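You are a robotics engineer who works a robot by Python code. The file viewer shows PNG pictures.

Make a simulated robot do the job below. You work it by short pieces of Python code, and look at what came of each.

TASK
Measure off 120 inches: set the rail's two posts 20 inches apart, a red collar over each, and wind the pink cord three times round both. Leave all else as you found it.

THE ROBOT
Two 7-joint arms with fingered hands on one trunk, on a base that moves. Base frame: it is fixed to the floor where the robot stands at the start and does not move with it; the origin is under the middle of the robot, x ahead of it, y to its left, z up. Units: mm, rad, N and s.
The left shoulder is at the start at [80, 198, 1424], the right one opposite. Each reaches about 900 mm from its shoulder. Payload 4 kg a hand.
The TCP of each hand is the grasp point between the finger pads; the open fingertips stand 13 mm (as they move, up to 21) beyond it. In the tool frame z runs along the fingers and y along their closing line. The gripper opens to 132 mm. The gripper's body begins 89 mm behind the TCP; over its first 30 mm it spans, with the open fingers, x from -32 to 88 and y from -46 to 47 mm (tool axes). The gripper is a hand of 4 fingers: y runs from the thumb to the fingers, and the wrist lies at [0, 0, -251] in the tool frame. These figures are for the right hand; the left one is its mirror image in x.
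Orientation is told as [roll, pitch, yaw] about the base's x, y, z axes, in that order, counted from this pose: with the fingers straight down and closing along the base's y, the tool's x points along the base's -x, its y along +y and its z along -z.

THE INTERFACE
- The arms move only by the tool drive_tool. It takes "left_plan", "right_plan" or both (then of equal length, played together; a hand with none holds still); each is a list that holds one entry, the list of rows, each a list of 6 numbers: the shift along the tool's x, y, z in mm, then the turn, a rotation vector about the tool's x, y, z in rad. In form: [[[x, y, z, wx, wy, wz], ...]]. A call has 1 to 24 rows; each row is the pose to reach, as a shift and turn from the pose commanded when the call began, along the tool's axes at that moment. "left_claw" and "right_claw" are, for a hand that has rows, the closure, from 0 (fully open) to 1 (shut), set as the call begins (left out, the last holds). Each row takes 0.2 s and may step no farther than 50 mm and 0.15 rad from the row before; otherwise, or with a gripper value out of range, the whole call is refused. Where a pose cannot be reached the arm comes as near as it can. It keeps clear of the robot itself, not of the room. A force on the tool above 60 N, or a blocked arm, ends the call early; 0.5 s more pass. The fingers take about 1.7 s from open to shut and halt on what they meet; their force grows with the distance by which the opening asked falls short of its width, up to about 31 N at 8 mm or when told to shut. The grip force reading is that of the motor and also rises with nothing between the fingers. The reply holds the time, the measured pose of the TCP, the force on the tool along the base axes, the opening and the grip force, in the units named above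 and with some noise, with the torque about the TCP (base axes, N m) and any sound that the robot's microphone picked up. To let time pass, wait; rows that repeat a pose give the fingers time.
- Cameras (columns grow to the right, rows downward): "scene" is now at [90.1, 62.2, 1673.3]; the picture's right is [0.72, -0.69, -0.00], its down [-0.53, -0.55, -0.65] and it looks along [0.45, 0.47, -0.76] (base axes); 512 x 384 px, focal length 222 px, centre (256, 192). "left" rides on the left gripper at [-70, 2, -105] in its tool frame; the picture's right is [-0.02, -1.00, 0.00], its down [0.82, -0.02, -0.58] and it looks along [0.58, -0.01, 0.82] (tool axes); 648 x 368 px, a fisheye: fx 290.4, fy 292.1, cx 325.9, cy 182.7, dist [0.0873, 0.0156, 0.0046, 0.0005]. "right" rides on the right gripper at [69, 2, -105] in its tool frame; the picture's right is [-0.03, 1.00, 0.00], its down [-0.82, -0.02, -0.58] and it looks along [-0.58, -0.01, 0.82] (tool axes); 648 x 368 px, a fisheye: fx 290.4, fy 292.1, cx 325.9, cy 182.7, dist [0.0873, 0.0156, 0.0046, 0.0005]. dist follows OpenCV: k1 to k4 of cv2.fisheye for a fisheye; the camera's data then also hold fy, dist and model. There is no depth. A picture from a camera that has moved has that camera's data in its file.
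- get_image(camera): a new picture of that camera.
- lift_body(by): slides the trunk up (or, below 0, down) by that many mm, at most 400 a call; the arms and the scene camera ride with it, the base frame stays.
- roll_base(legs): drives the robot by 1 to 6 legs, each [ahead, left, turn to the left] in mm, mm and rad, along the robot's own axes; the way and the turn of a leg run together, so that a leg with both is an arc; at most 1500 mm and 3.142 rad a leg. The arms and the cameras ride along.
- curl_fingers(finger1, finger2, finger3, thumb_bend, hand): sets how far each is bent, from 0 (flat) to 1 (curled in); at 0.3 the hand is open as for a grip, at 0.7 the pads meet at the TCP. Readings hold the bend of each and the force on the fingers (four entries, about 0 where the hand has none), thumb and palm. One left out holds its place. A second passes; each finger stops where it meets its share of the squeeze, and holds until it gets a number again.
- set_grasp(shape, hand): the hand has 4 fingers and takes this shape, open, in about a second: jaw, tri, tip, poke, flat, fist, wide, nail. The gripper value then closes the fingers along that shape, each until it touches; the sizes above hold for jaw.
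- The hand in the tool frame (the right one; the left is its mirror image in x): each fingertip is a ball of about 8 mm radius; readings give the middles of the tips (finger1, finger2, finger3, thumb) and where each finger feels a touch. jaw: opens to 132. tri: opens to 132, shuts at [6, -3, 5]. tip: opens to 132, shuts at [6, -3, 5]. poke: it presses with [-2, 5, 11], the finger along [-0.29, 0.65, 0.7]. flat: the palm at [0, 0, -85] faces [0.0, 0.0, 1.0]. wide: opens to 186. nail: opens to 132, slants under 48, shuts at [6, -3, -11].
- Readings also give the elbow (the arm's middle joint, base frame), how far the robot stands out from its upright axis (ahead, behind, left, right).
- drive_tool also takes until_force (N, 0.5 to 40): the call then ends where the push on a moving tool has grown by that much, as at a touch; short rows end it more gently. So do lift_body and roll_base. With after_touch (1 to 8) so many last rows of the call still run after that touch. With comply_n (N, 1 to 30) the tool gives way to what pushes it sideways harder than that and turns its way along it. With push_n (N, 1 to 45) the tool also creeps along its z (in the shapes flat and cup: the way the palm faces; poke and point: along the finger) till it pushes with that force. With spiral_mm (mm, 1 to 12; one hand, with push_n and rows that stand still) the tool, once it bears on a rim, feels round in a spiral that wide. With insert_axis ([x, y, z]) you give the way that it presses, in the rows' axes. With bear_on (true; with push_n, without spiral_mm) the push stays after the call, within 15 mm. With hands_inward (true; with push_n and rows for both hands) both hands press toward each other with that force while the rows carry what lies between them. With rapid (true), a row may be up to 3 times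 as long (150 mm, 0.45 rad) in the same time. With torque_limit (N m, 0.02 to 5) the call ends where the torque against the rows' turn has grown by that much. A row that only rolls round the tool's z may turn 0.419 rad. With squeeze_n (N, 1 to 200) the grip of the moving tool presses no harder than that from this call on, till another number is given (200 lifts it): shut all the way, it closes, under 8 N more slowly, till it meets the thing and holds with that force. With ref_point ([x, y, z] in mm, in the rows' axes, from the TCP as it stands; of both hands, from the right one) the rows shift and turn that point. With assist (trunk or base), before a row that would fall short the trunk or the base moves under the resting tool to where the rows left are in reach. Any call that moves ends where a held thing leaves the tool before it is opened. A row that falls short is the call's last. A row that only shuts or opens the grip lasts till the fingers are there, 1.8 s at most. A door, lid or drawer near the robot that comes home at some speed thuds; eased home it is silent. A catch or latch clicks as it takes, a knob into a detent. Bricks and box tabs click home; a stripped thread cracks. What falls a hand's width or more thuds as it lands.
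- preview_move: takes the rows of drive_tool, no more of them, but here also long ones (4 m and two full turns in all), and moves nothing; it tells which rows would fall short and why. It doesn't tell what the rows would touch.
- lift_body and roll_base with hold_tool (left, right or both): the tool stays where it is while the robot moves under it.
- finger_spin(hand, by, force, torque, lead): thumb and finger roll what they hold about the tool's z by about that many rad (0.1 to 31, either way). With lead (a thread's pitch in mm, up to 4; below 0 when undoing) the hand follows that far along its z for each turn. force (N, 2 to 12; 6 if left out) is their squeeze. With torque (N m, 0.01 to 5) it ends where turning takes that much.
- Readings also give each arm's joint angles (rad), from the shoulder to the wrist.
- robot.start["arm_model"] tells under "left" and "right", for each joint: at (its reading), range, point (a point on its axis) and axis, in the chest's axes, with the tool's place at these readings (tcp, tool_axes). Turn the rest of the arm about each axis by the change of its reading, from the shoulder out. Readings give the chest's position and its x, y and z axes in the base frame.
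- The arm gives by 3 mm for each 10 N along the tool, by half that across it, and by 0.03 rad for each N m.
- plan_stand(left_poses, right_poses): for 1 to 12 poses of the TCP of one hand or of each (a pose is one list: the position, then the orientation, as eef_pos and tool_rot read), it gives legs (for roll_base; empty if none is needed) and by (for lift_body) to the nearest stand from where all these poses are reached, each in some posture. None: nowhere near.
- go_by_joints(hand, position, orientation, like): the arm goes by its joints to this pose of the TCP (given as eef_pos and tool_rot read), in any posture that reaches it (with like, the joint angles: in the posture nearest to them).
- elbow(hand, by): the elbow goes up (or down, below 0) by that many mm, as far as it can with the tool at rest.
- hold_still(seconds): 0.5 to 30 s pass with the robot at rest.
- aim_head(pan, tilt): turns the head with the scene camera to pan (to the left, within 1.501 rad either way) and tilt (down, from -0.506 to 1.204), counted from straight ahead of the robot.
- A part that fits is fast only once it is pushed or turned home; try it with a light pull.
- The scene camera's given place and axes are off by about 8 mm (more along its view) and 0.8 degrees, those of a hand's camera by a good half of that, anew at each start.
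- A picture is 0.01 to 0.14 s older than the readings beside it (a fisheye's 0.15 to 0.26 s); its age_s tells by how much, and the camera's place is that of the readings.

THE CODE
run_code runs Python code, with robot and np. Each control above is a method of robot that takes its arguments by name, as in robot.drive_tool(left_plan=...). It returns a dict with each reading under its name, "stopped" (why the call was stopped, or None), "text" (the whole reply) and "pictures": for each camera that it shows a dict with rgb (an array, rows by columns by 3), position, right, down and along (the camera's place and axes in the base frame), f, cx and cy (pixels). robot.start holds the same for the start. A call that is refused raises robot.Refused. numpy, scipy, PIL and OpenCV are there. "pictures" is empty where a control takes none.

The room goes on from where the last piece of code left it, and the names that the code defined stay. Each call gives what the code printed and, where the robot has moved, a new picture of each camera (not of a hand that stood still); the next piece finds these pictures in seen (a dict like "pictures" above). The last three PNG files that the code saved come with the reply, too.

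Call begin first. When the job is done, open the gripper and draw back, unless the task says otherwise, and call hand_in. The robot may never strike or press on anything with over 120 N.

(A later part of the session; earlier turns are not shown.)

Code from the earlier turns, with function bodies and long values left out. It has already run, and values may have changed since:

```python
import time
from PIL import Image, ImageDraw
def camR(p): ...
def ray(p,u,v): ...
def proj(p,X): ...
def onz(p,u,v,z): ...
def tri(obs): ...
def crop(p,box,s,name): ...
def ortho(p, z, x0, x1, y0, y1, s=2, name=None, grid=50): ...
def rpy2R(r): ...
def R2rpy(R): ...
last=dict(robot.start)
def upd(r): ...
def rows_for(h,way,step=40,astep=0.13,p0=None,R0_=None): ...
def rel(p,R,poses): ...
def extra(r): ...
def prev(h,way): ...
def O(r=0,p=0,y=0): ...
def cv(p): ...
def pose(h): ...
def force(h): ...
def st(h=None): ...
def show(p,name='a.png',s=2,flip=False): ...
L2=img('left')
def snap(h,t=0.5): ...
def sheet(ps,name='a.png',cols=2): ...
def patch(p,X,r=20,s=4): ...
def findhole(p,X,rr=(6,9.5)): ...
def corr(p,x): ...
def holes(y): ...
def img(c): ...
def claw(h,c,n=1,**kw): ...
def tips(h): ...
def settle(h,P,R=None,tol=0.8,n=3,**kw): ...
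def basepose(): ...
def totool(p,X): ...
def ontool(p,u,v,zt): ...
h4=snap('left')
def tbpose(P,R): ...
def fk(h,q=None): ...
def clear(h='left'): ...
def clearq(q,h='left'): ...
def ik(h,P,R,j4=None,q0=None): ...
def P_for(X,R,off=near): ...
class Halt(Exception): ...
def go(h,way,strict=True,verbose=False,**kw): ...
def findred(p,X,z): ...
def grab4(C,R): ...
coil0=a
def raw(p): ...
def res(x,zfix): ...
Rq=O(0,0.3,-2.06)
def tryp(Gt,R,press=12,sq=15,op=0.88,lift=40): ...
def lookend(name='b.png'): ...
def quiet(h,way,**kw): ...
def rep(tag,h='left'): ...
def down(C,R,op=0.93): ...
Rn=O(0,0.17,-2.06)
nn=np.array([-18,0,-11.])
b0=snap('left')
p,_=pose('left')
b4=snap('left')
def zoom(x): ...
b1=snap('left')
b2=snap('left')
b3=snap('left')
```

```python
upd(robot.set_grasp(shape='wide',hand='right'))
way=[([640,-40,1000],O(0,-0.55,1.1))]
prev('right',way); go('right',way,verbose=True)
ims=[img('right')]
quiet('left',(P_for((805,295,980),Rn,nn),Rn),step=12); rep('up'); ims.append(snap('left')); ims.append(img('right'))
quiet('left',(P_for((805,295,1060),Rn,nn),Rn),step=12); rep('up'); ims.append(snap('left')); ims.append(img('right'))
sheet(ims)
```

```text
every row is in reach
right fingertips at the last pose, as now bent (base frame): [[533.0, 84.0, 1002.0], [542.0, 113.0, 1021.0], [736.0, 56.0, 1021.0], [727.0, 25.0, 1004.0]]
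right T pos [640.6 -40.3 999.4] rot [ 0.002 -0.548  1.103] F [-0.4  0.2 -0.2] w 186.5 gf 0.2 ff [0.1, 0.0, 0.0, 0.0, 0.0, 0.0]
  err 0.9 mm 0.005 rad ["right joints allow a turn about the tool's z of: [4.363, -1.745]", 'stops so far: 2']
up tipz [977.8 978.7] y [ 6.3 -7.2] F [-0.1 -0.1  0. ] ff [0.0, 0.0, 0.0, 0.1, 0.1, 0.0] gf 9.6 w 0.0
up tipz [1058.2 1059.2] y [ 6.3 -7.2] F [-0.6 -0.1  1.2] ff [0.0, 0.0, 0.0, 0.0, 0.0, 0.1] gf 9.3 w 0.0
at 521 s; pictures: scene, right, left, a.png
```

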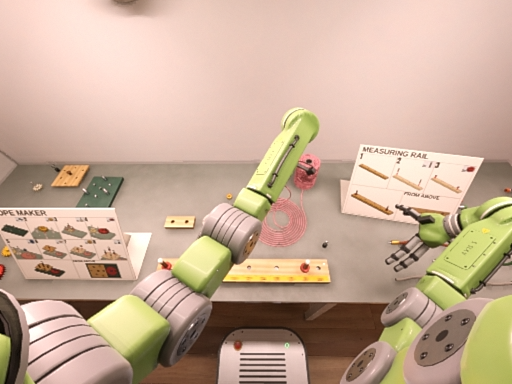

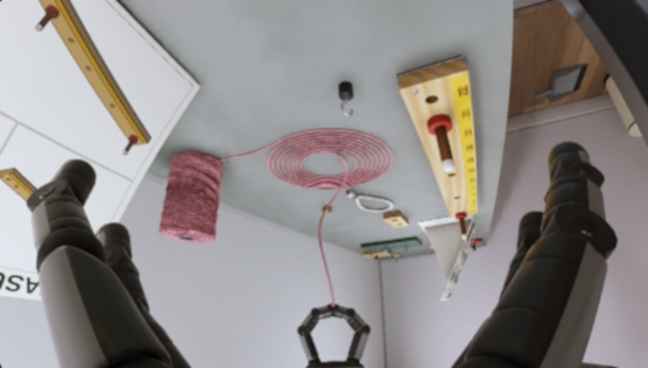

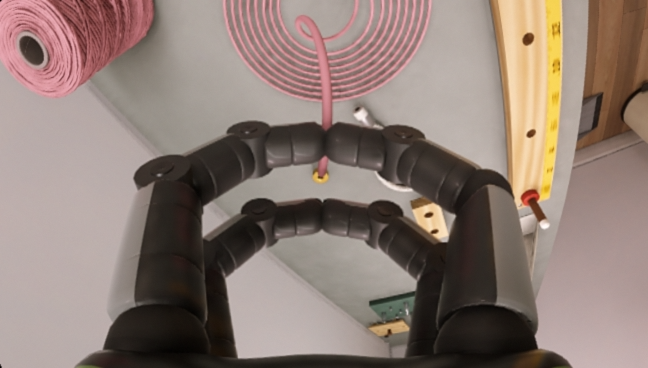

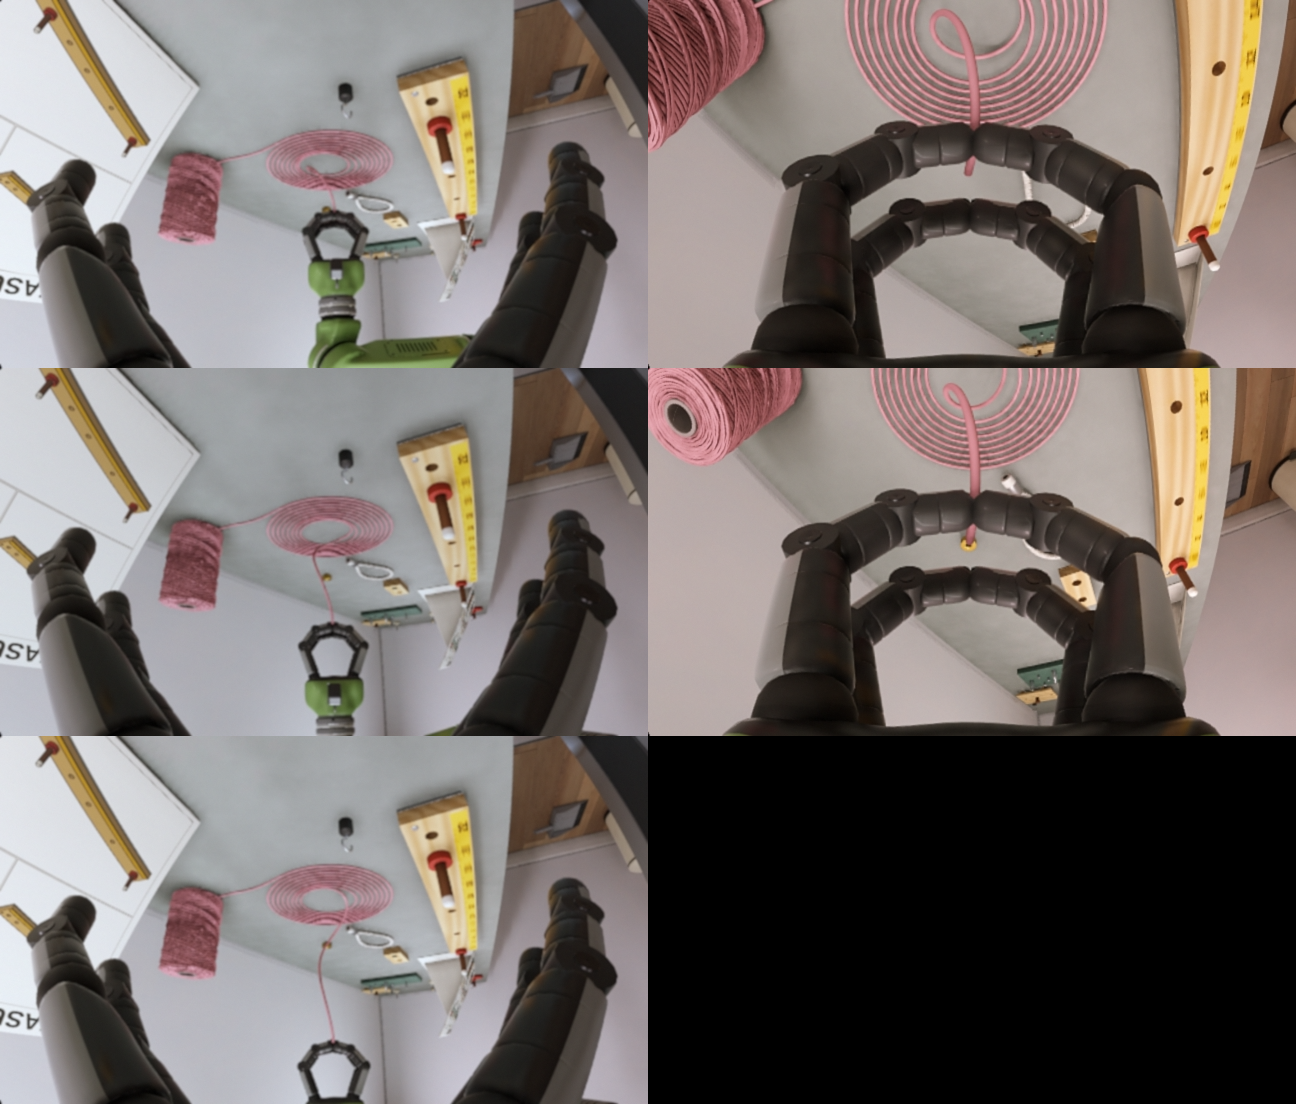

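```python
Rw=O(0,0.17,-np.pi/2)
def PW(u,v,z): return (P_for((u,v,z),Rw,nn),Rw)
go('left',PW(740,230,1010),step=15,astep=0.08); rep('a')
r=upd(robot.roll_base(legs=[[-105,-120,0]],hold_tool='left')); print(basepose(),extra(r)); rep('b')
r=upd(robot.lift_body(by=-50,hold_tool='left')); print(extra(r),last['chest position']); st()
uB,uF,vR,vL=676,516,141,757
lap=[(uB,160,870),(uB-18,vR,870),(uF+18,vR,870),(uF,160,870),(uF,270,870),(560,340,870),(560,600,870),(uF,670,870),(uF,vL-15,870),(uF+15,vL,870),(uB-15,vL,870),(uB,vL-15,870),(uB,670,870),(630,600,870),(630,340,870),(uB,270,870)]
prev('left',[PW(*x) for x in lap])
a=snap('left'); show(a)
```

```text
a tipz [1005.6 1006.6] y [ 6.3 -7.2] F [-0.6 -0.7  0.2] ff [0.0, 0.0, 0.1, 0.1, 0.0, 0.1] gf 9.7 w 0.0
[122.814 248.731   0.006] ['stops so far: 2']
b tipz [1007.7 1008.6] y [ 6.3 -7.2] F [ 0.8 -0.3 -0.5] ff [0.1, 0.0, 0.0, 0.1, 0.0, 0.0] gf 9.8 w 0.0
['stops so far: 2'] [81.3, 265.7, 1359.4]
left T pos [ 738.3  252.  1001.9] rot [ 0.004  0.168 -1.576] F [ 0.3  0.3 -0.2] w 0.0 gf 10.0 ff [0.1, 0.0, 0.0, 0.0, 0.0, 0.1]
right T pos [ 536.3 -159.1  950.8] rot [ 0.002 -0.548  1.101] F [0.3 0.6 0.8] w 186.5 gf 0.1 ff [0.0, 0.0, 0.0, 0.0, 0.0, 0.0]
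every row is in reach
left fingertips at the last pose, as now bent (base frame): [[624.0, 388.0, 868.0], [617.0, 423.0, 875.0], [606.0, 421.0, 875.0], [611.0, 385.0, 868.0]]
at 529 s; pictures: scene, right, left, a.png
```

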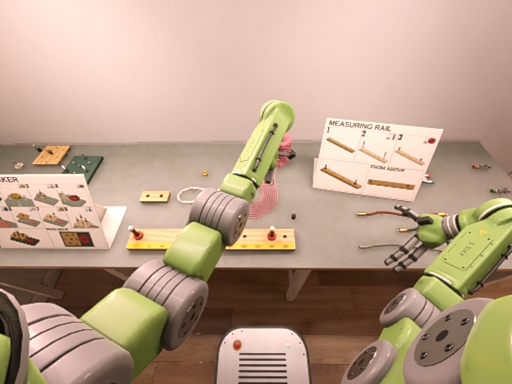

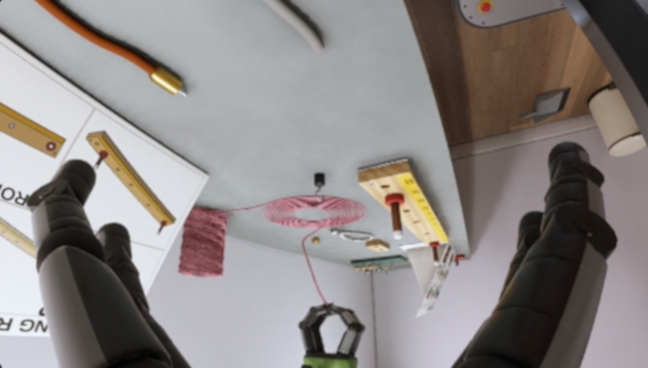

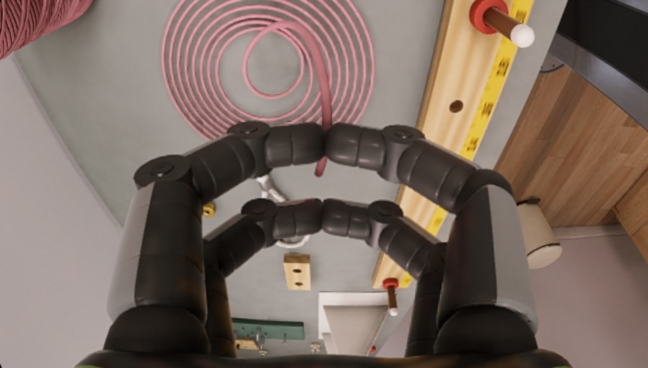

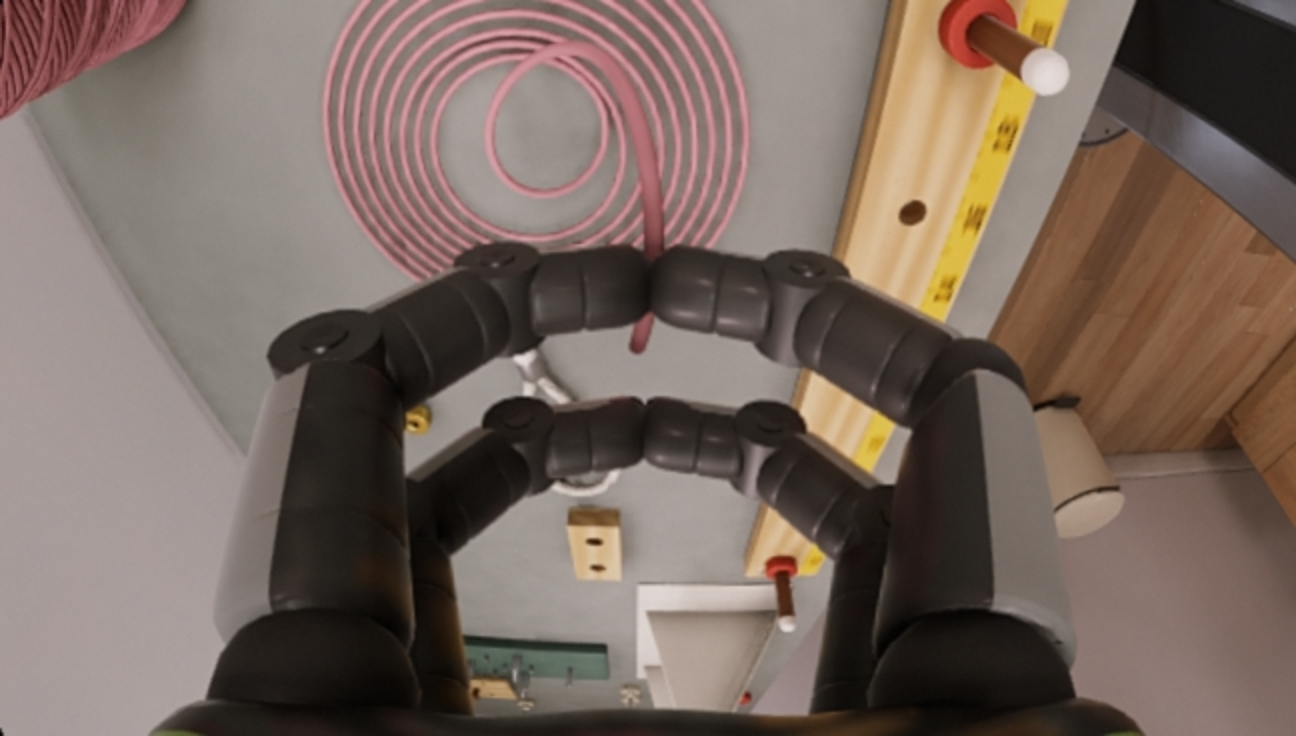

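```python
print('base',onz(coil0,293/2,17/2,802),'L2',onz(L2,100/2,160/2,802))
print('hook top',tri([(L2,42/2,188/2),(coil0,238/2,4/2),(h4,152/2,293/2)]))
print('body top',tri([(L2,86/2,166/2),(coil0,282/2,17/2),(h4,185/2,269/2)]))
print('left joints',last['left_joint angles'])
```

```text
base [688.278 120.654 802.   ] L2 [691.122 116.432 802.   ]
hook top (array([690.388, 118.014, 844.016]), [array([ 0.7, -1.1]), array([-1.3, -0.5]), array([0.4, 0.9])])
body top (array([689.944, 120.564, 813.81 ]), [array([ 1.5, -0.9]), array([-1.3, -0.8]), array([-0.1,  1. ])])
left joints [-0.421, 0.672, 0.637, 0.48, 0.709, -2.344, 1.241]
at 529 s; pictures: none, as the robot has not moved
```

```python
def run(pts,step=14,R=None,**kw):
    R=Rw if R is None else R
    t=time.time()
    r=quiet('left',[(P_for(x,R,nn),R) for x in pts],step=step,astep=0.08,**kw)
    print('at',tips('left')[[0,3]].mean(0).round(),'F',force('left').round(1),'T',last['left_ft_torque'],'wall %.0fs'%(time.time()-t),r['stopped'],[l for l in extra(r) if 'reach' in l])
    if r['stopped'] or 'out of reach' in r['text']: raise Halt(r['stopped'])
def look(name='a.png'):
    l=snap('left'); r=img('right'); s=img('scene')
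    ss=np.array(Image.fromarray(s['rgb'][130:290,60:342]).resize((648,368),Image.BICUBIC))
    rr=np.array(Image.fromarray(r['rgb'][::-1,::-1]))
    sheet([l,rr,ss],name=name); return l,r,s
go('right',([600,-60,1000],O(0,-0.45,1.3)))
run([(620,160,960),(520,150,910),(516,152,866)])
_=look('a.png')
run([(516,270,866),(555,330,866)])
_=look('b.png')
```

```text
at [516. 151. 862.] F [ 0.5 -0.2  0.1] T [-0.04, 0.01, -0.02] wall 29s None []
at [558. 329. 867.] F [-0.2  0.5  0.4] T [0.01, 0.01, 0.02] wall 27s None []
at 541 s; pictures: scene, right, left, a.png, b.png
```

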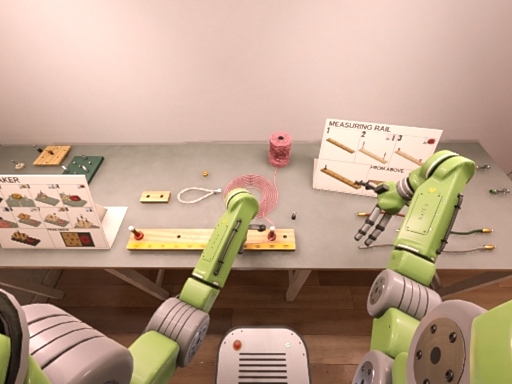

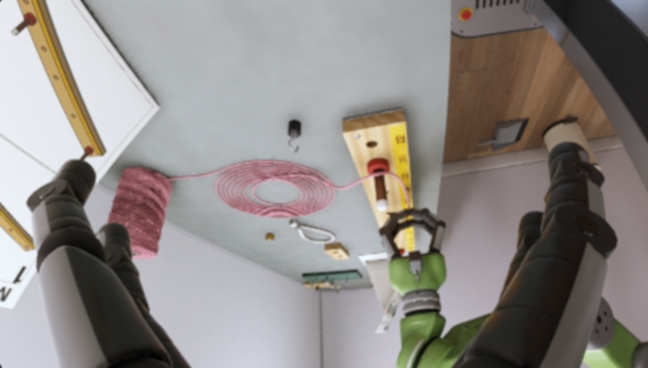

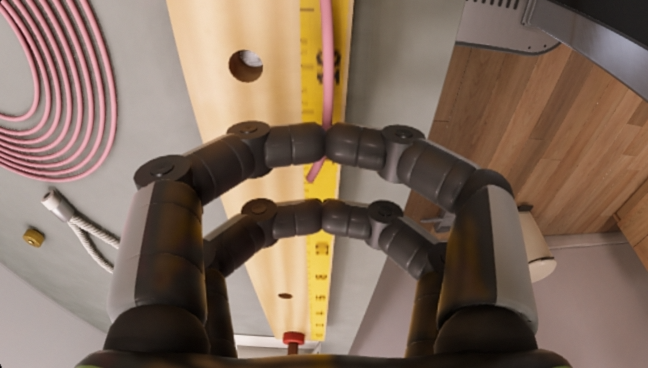

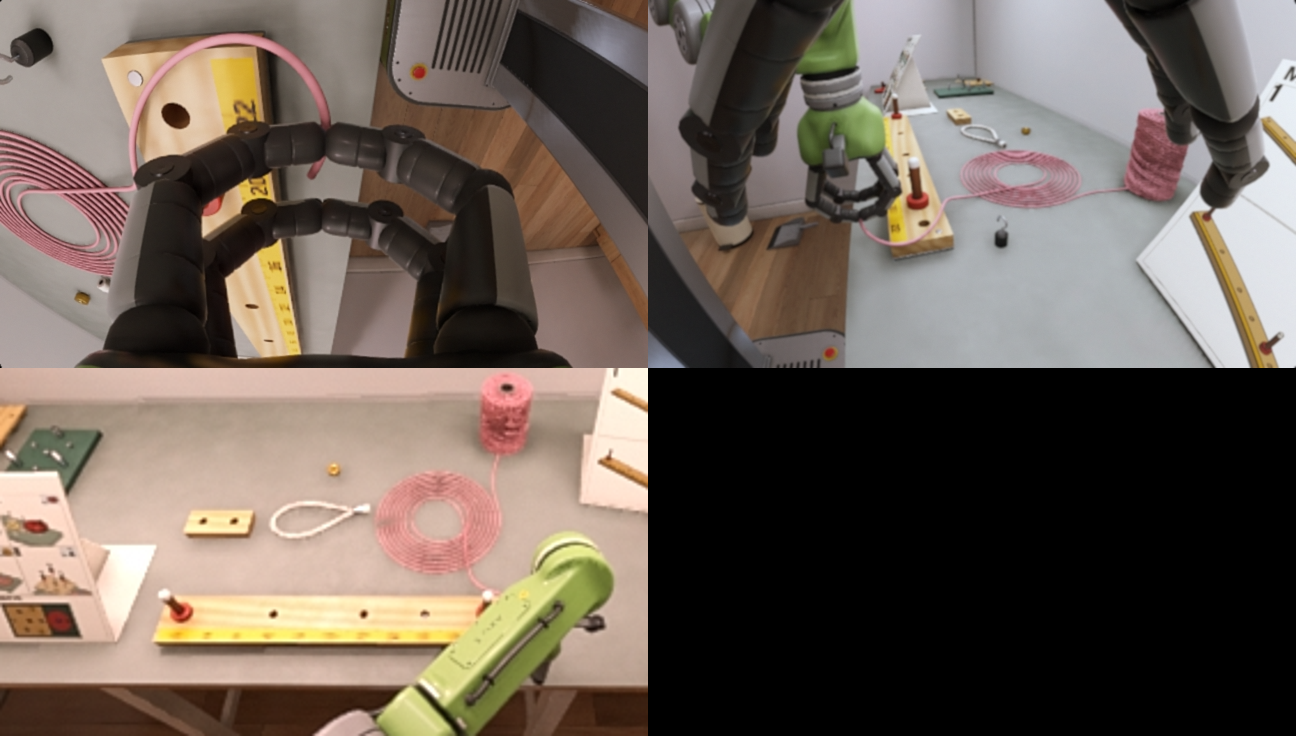

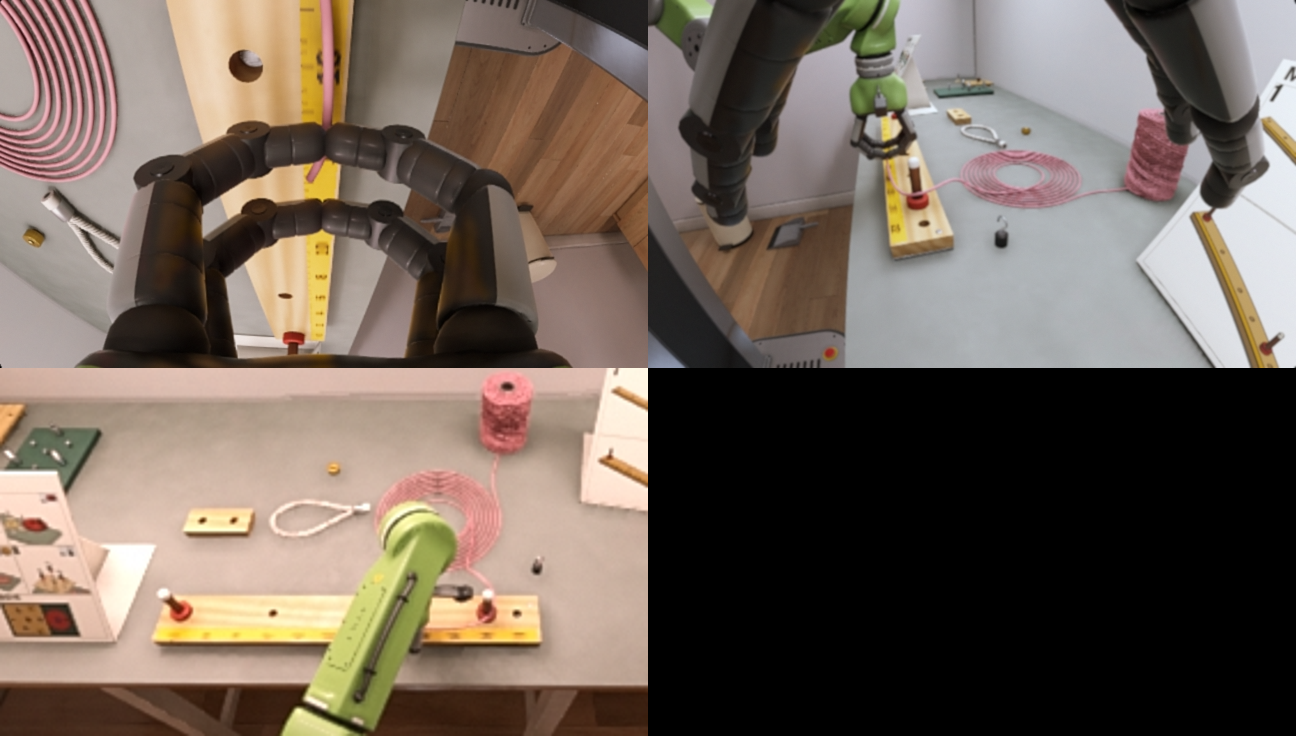

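```python
run([(560,600,866),(520,655,866)])
_=look('a.png')
run([(518,742,866),(533,757,866),(660,757,866),(676,742,866)],step=12)
_=look('b.png')
```

```text
at [520. 653. 865.] F [-0.4  0.5  0.6] T [-0.01, -0.04, 0.01] wall 29s None []
at [674. 743. 864.] F [-0.7 -0.3 -0.1] T [0.01, -0.02, -0.03] wall 30s None []
at 554 s; pictures: scene, left, a.png, b.png
```

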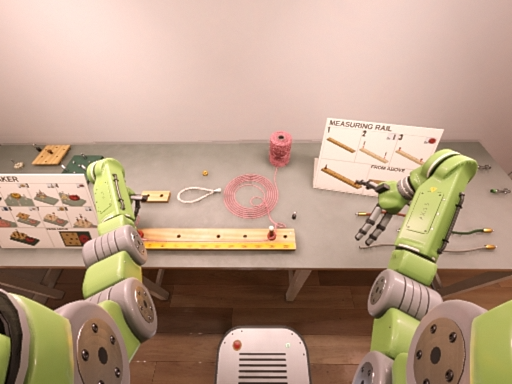

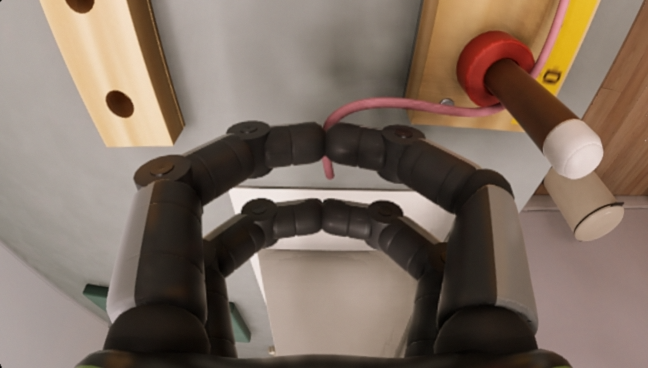

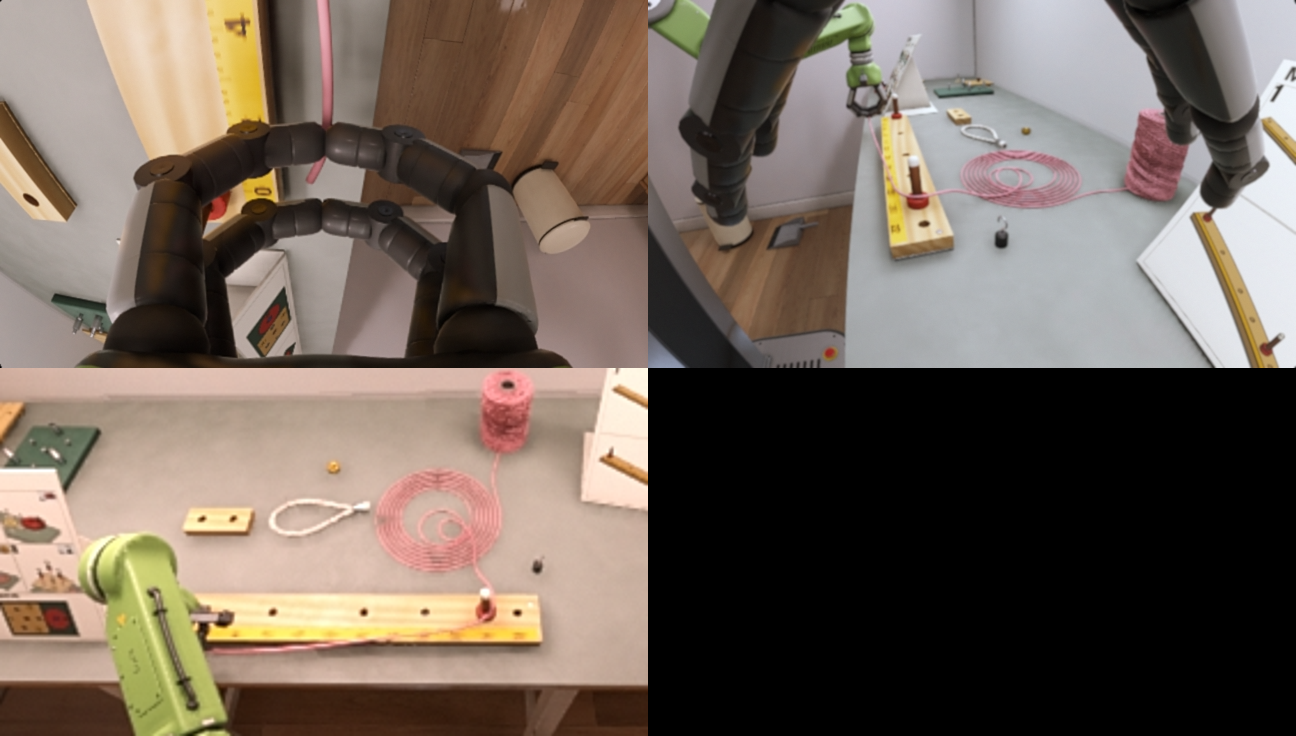

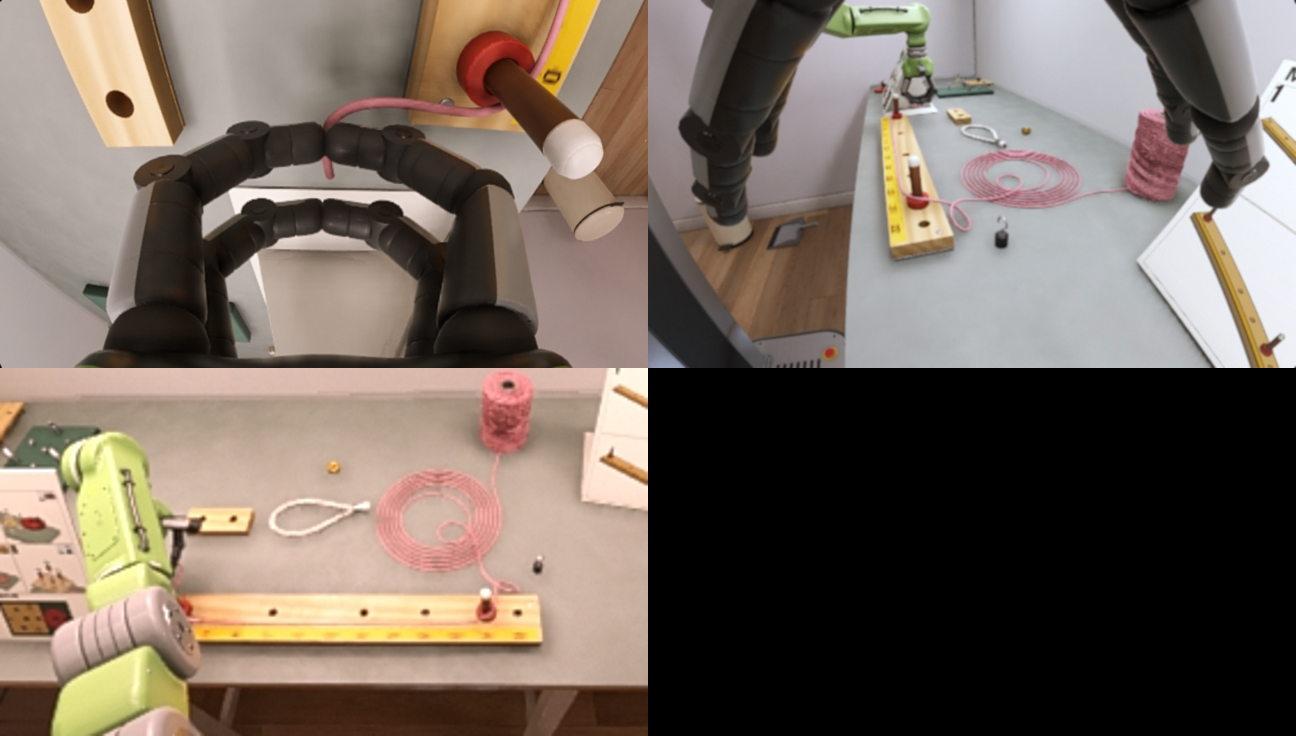

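```python
def rz(): 
    r=img('right'); return np.array(Image.fromarray(r['rgb'][::-1,::-1][110:280,190:490]).resize((600,340),Image.BICUBIC))
ims=[rz()]
for x in [(676,705,866),(676,670,866),(660,640,866),(640,600,866),(630,540,866)]:
    run([x],step=12); ims.append(rz())
sheet(ims)
```

```text
at [677. 703. 865.] F [ 0.3  0.3 -0.1] T [0.0, 0.0, -0.01] wall 7s None []
at [674. 670. 866.] F [ 0.6 -0.1  0.1] T [-0.02, 0.03, -0.01] wall 6s None []
at [660. 639. 863.] F [ 1.2 -0.  -0.9] T [0.02, -0.02, -0.01] wall 6s None []
at [640. 600. 866.] F [-0.7 -0.9  0.2] T [0.0, -0.01, 0.0] wall 9s None []
at [629. 538. 864.] F [-0.1  0.7 -0.2] T [0.0, -0.01, 0.03] wall 11s None []
at 560 s; pictures: scene, left, a.png
```

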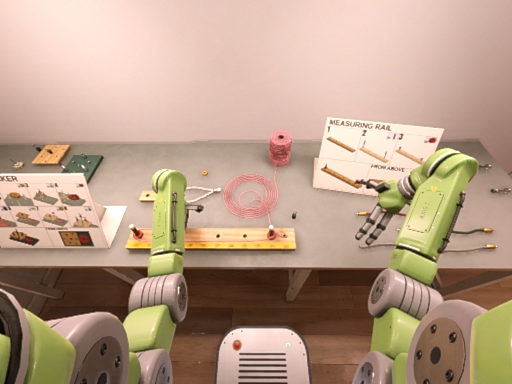

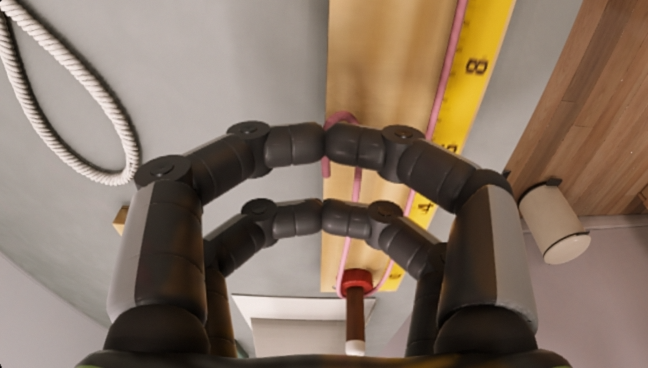

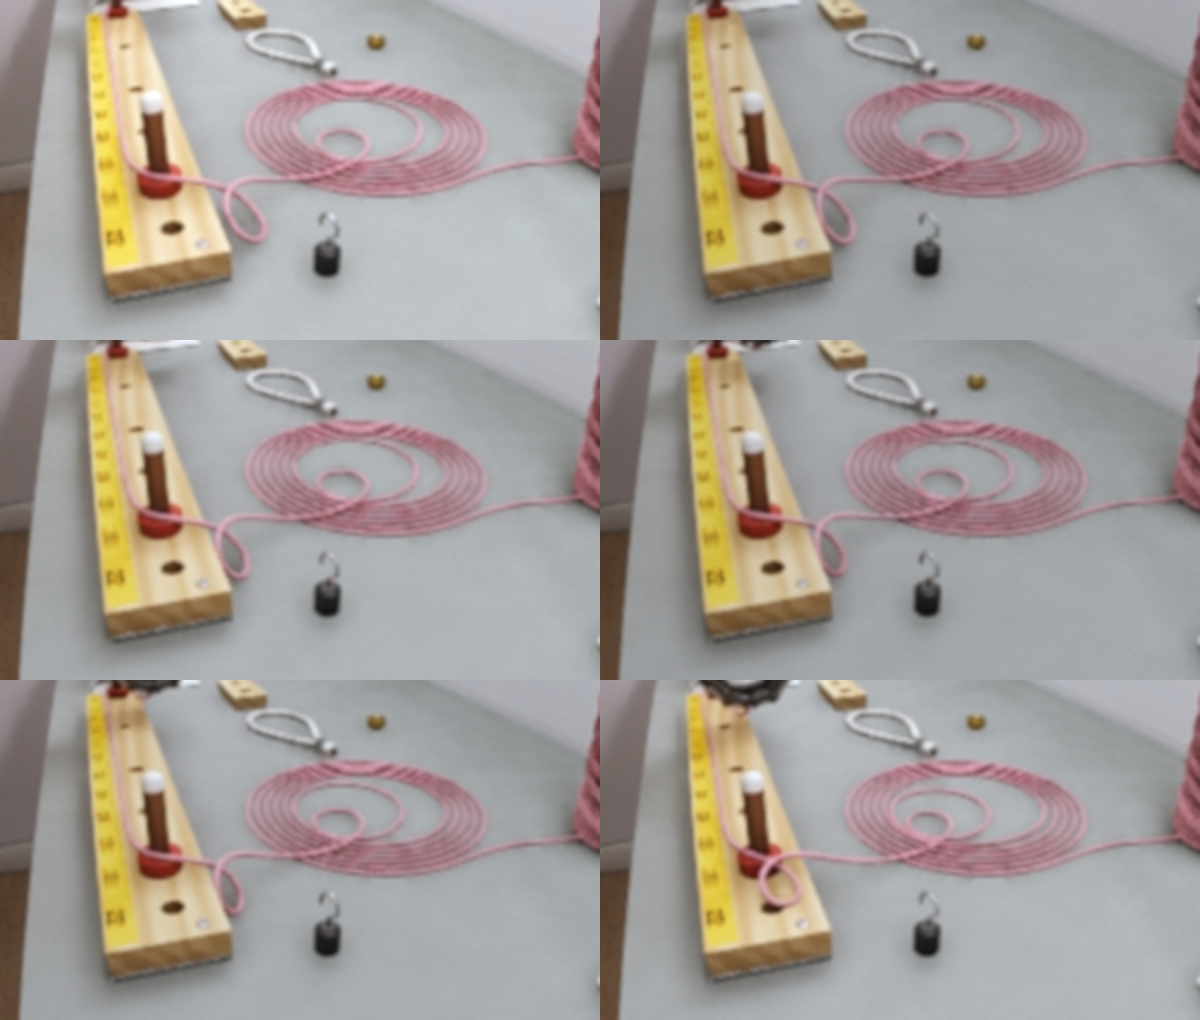

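```python
go('right',([630,70,930],O(0,-0.3,1.4)))
r1=snap('right'); show(r1,'a.png',flip=True)
run([(628,480,866)],step=12)
r2=snap('right'); show(r2,'b.png',flip=True)
```

```text
right T pos [634.2  65.2 930.2] rot [-0.001 -0.302  1.399] F [-0.1 -0.1  0.4] w 186.5 gf 0.0 ff [0.1, 0.1, 0.0, 0.0, 0.1, 0.0]
  err 6.4 mm 0.003 rad ["right joints allow a turn about the tool's z of: [4.014, -2.269]", 'stops so far: 2']
at [629. 480. 864.] F [-0.8  0.1  1.2] T [-0.02, -0.02, 0.03] wall 9s None []
at 565 s; pictures: scene, right, left, a.png, b.png
```

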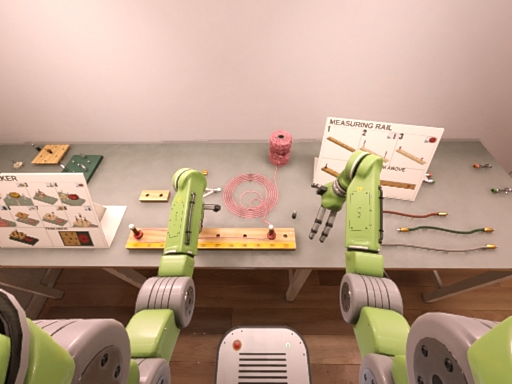

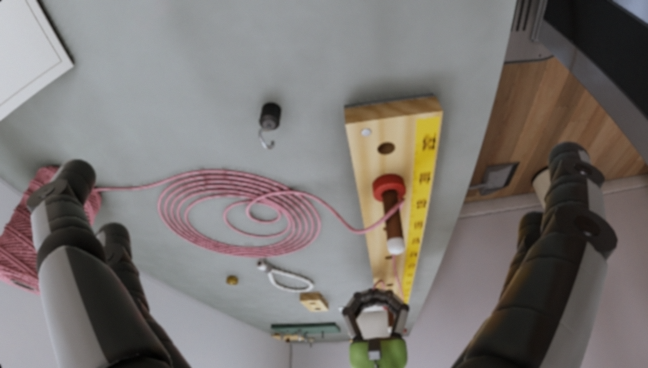

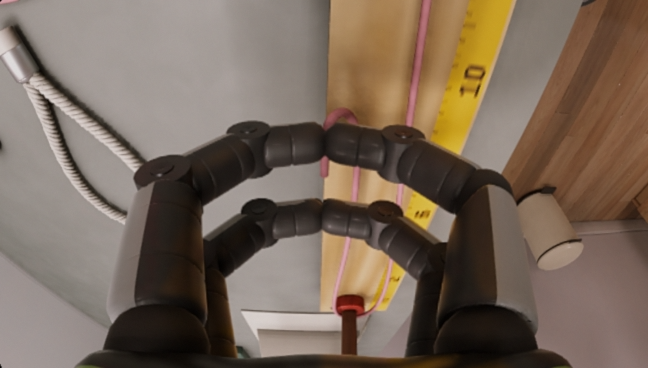

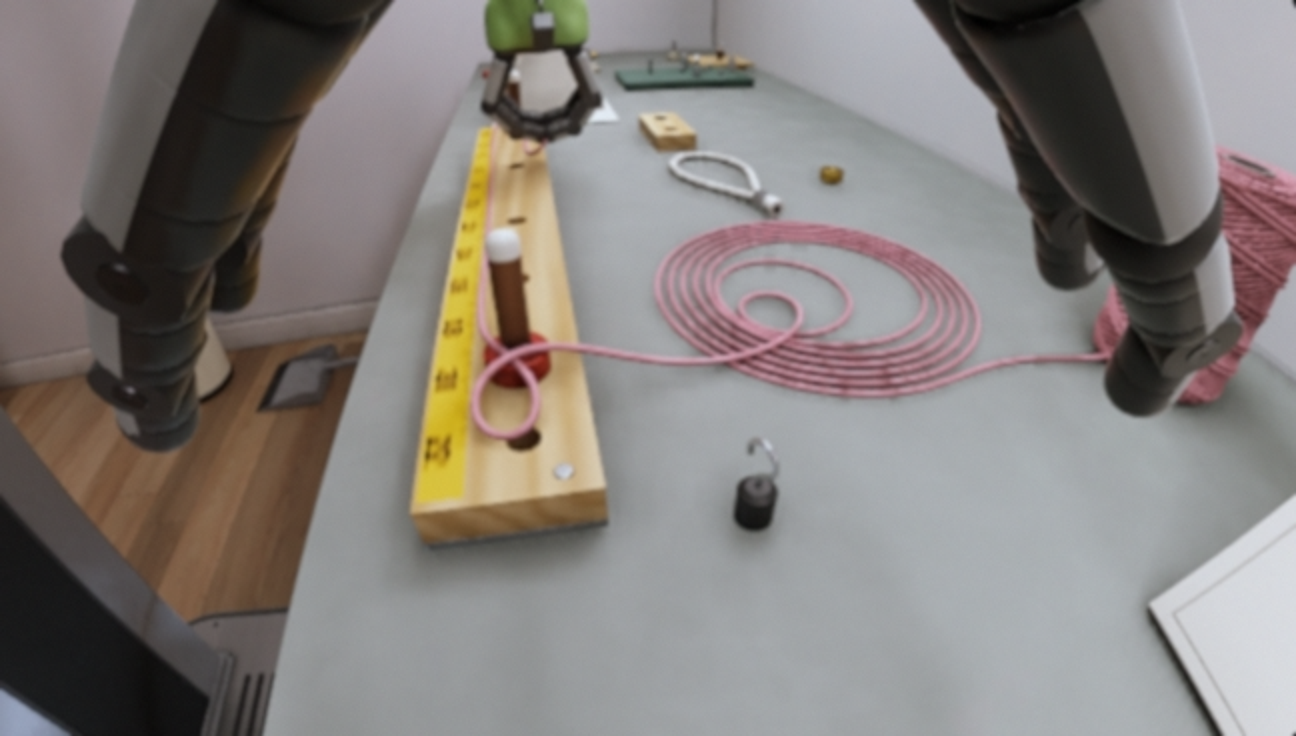

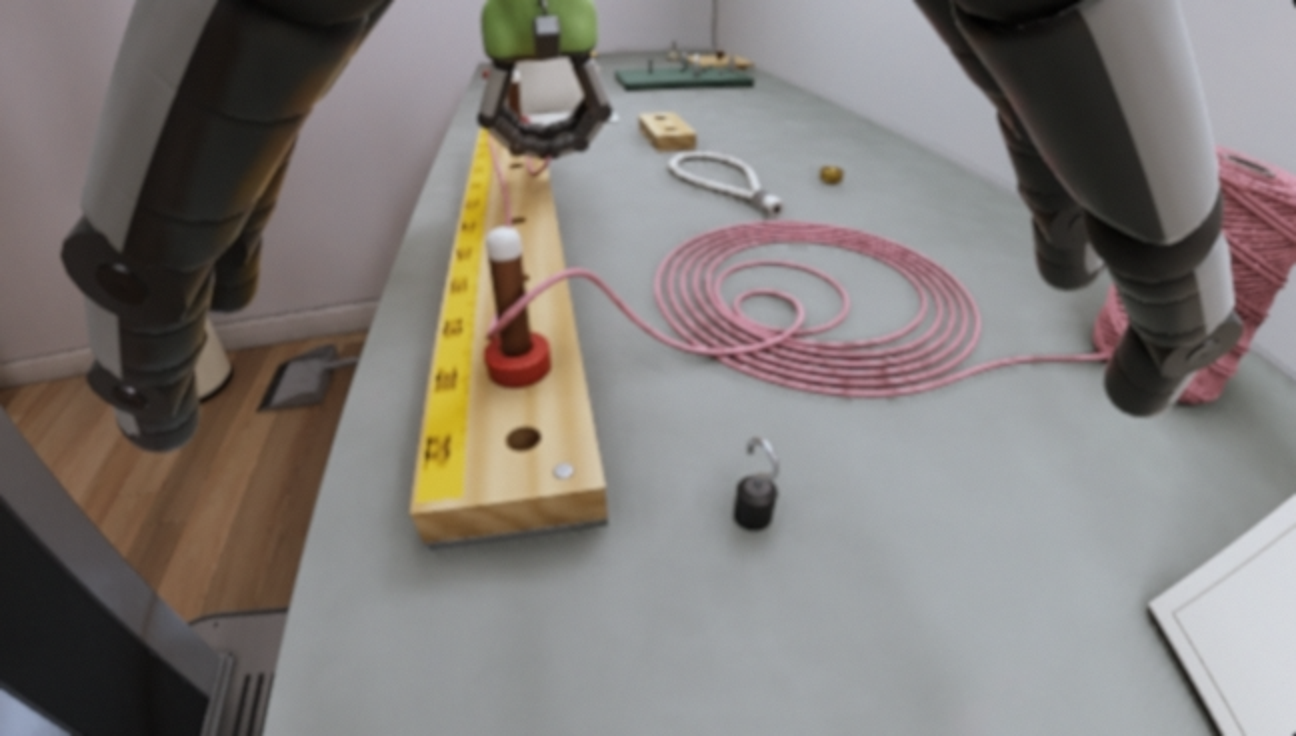

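```python
go('right',([630,20,950],O(0,-0.35,1.4)))
def rz(box=(100,290,170,510)):
    r=img('right'); a=r['rgb'][::-1,::-1][box[0]:box[1],box[2]:box[3]]
    return np.array(Image.fromarray(a).resize((648,368),Image.BICUBIC))
ims=[]
for x in [(622,420,864),(616,370,856)]:
    run([x],step=12); ims.append(rz())
run([(614,370,840)],step=6); ims.append(rz()); ims.append(snap('left')['rgb'])
sheet(ims)
```

```text
at [618. 418. 864.] F [-0.9  0.4  0. ] T [0.01, 0.02, 0.01] wall 14s None []
at [619. 371. 852.] F [0.6 0.4 0.1] T [0.01, -0.04, 0.02] wall 15s None []
at [615. 369. 840.] F [-0.2  0.3  0. ] T [0.0, 0.01, 0.01] wall 6s None []
at 572 s; pictures: scene, right, left, a.png
```

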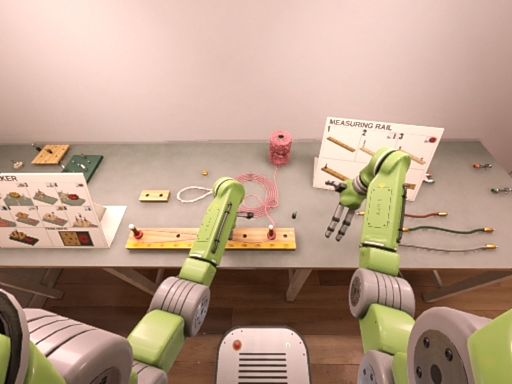

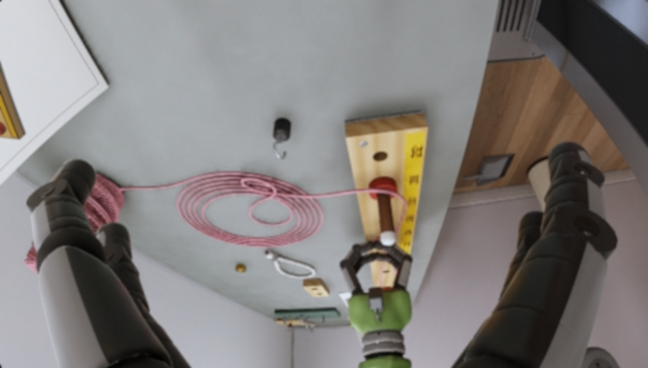

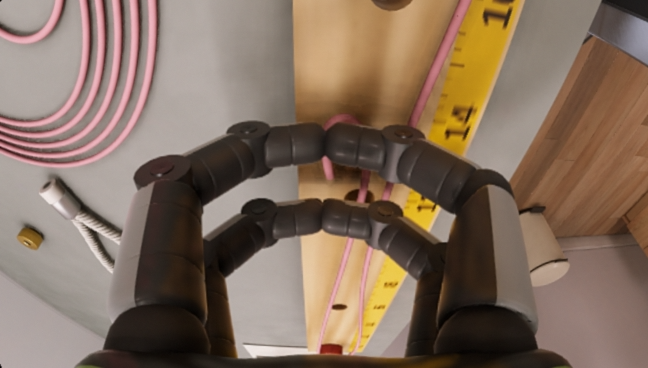

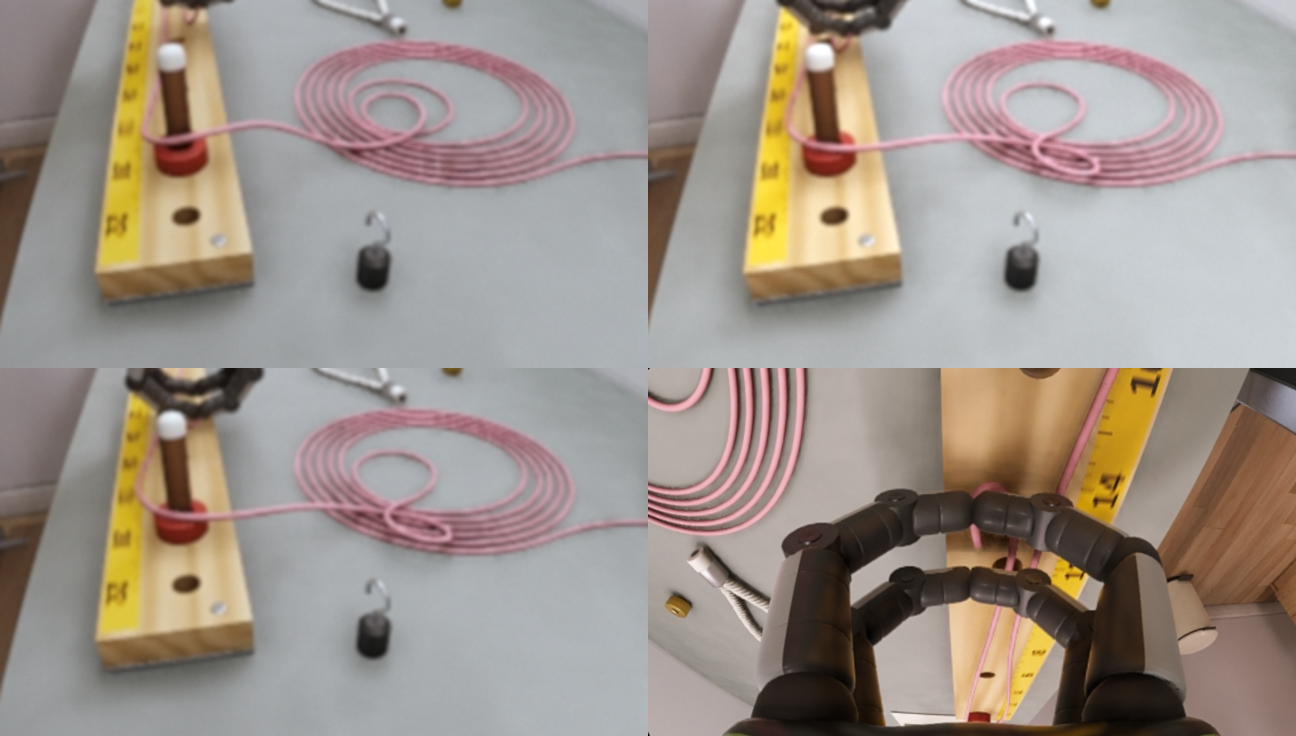

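```python
claw('left',0.85,n=4); ims=[img('left')['rgb'],rz()]
run([(614,380,900)],step=12)
upd(robot.hold_still(seconds=2))
a=snap('left'); ims+=[a['rgb'],rz()]
sheet(ims)
```

```text
at [615. 380. 900.] F [ 0.2 -0.5  0.8] T [-0.01, 0.02, 0.0] wall 5s None []
at 578 s; pictures: scene, left, a.png
```

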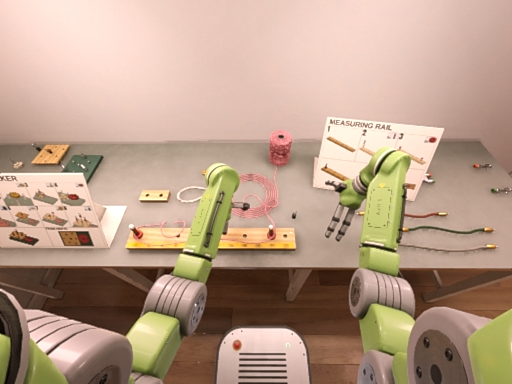

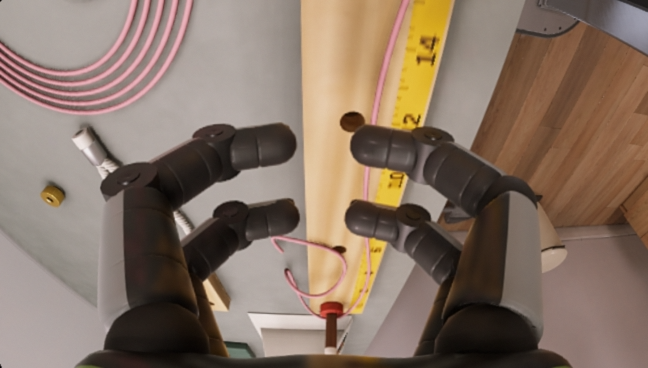

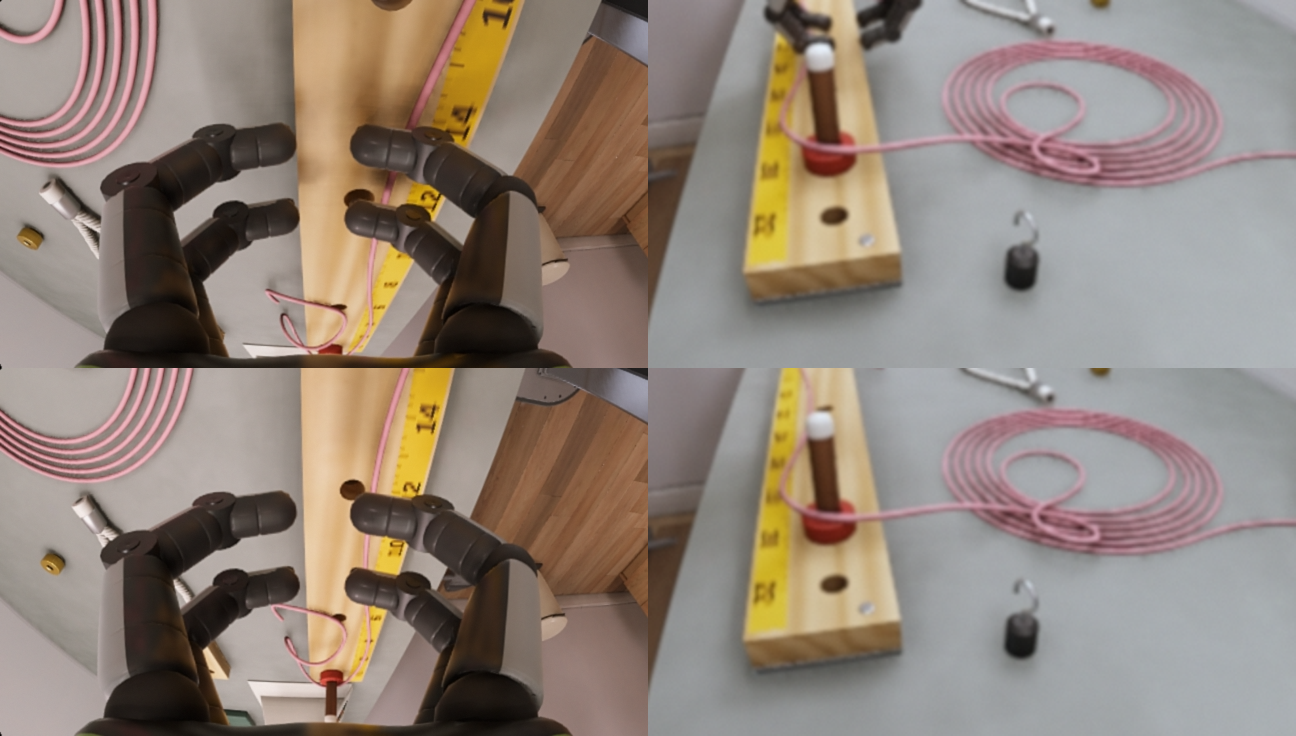

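```python
upd(robot.set_grasp(shape='wide',hand='left'))
go('left',([620,560,960],O(0,-0.1,-np.pi/2)),hold=1)
a=snap('left'); show(a,'a.png'); ortho(a,826,480,800,400,820,s=3,name='b.png')
```

```text
at 581 s; pictures: scene, left, a.png, b.png
```

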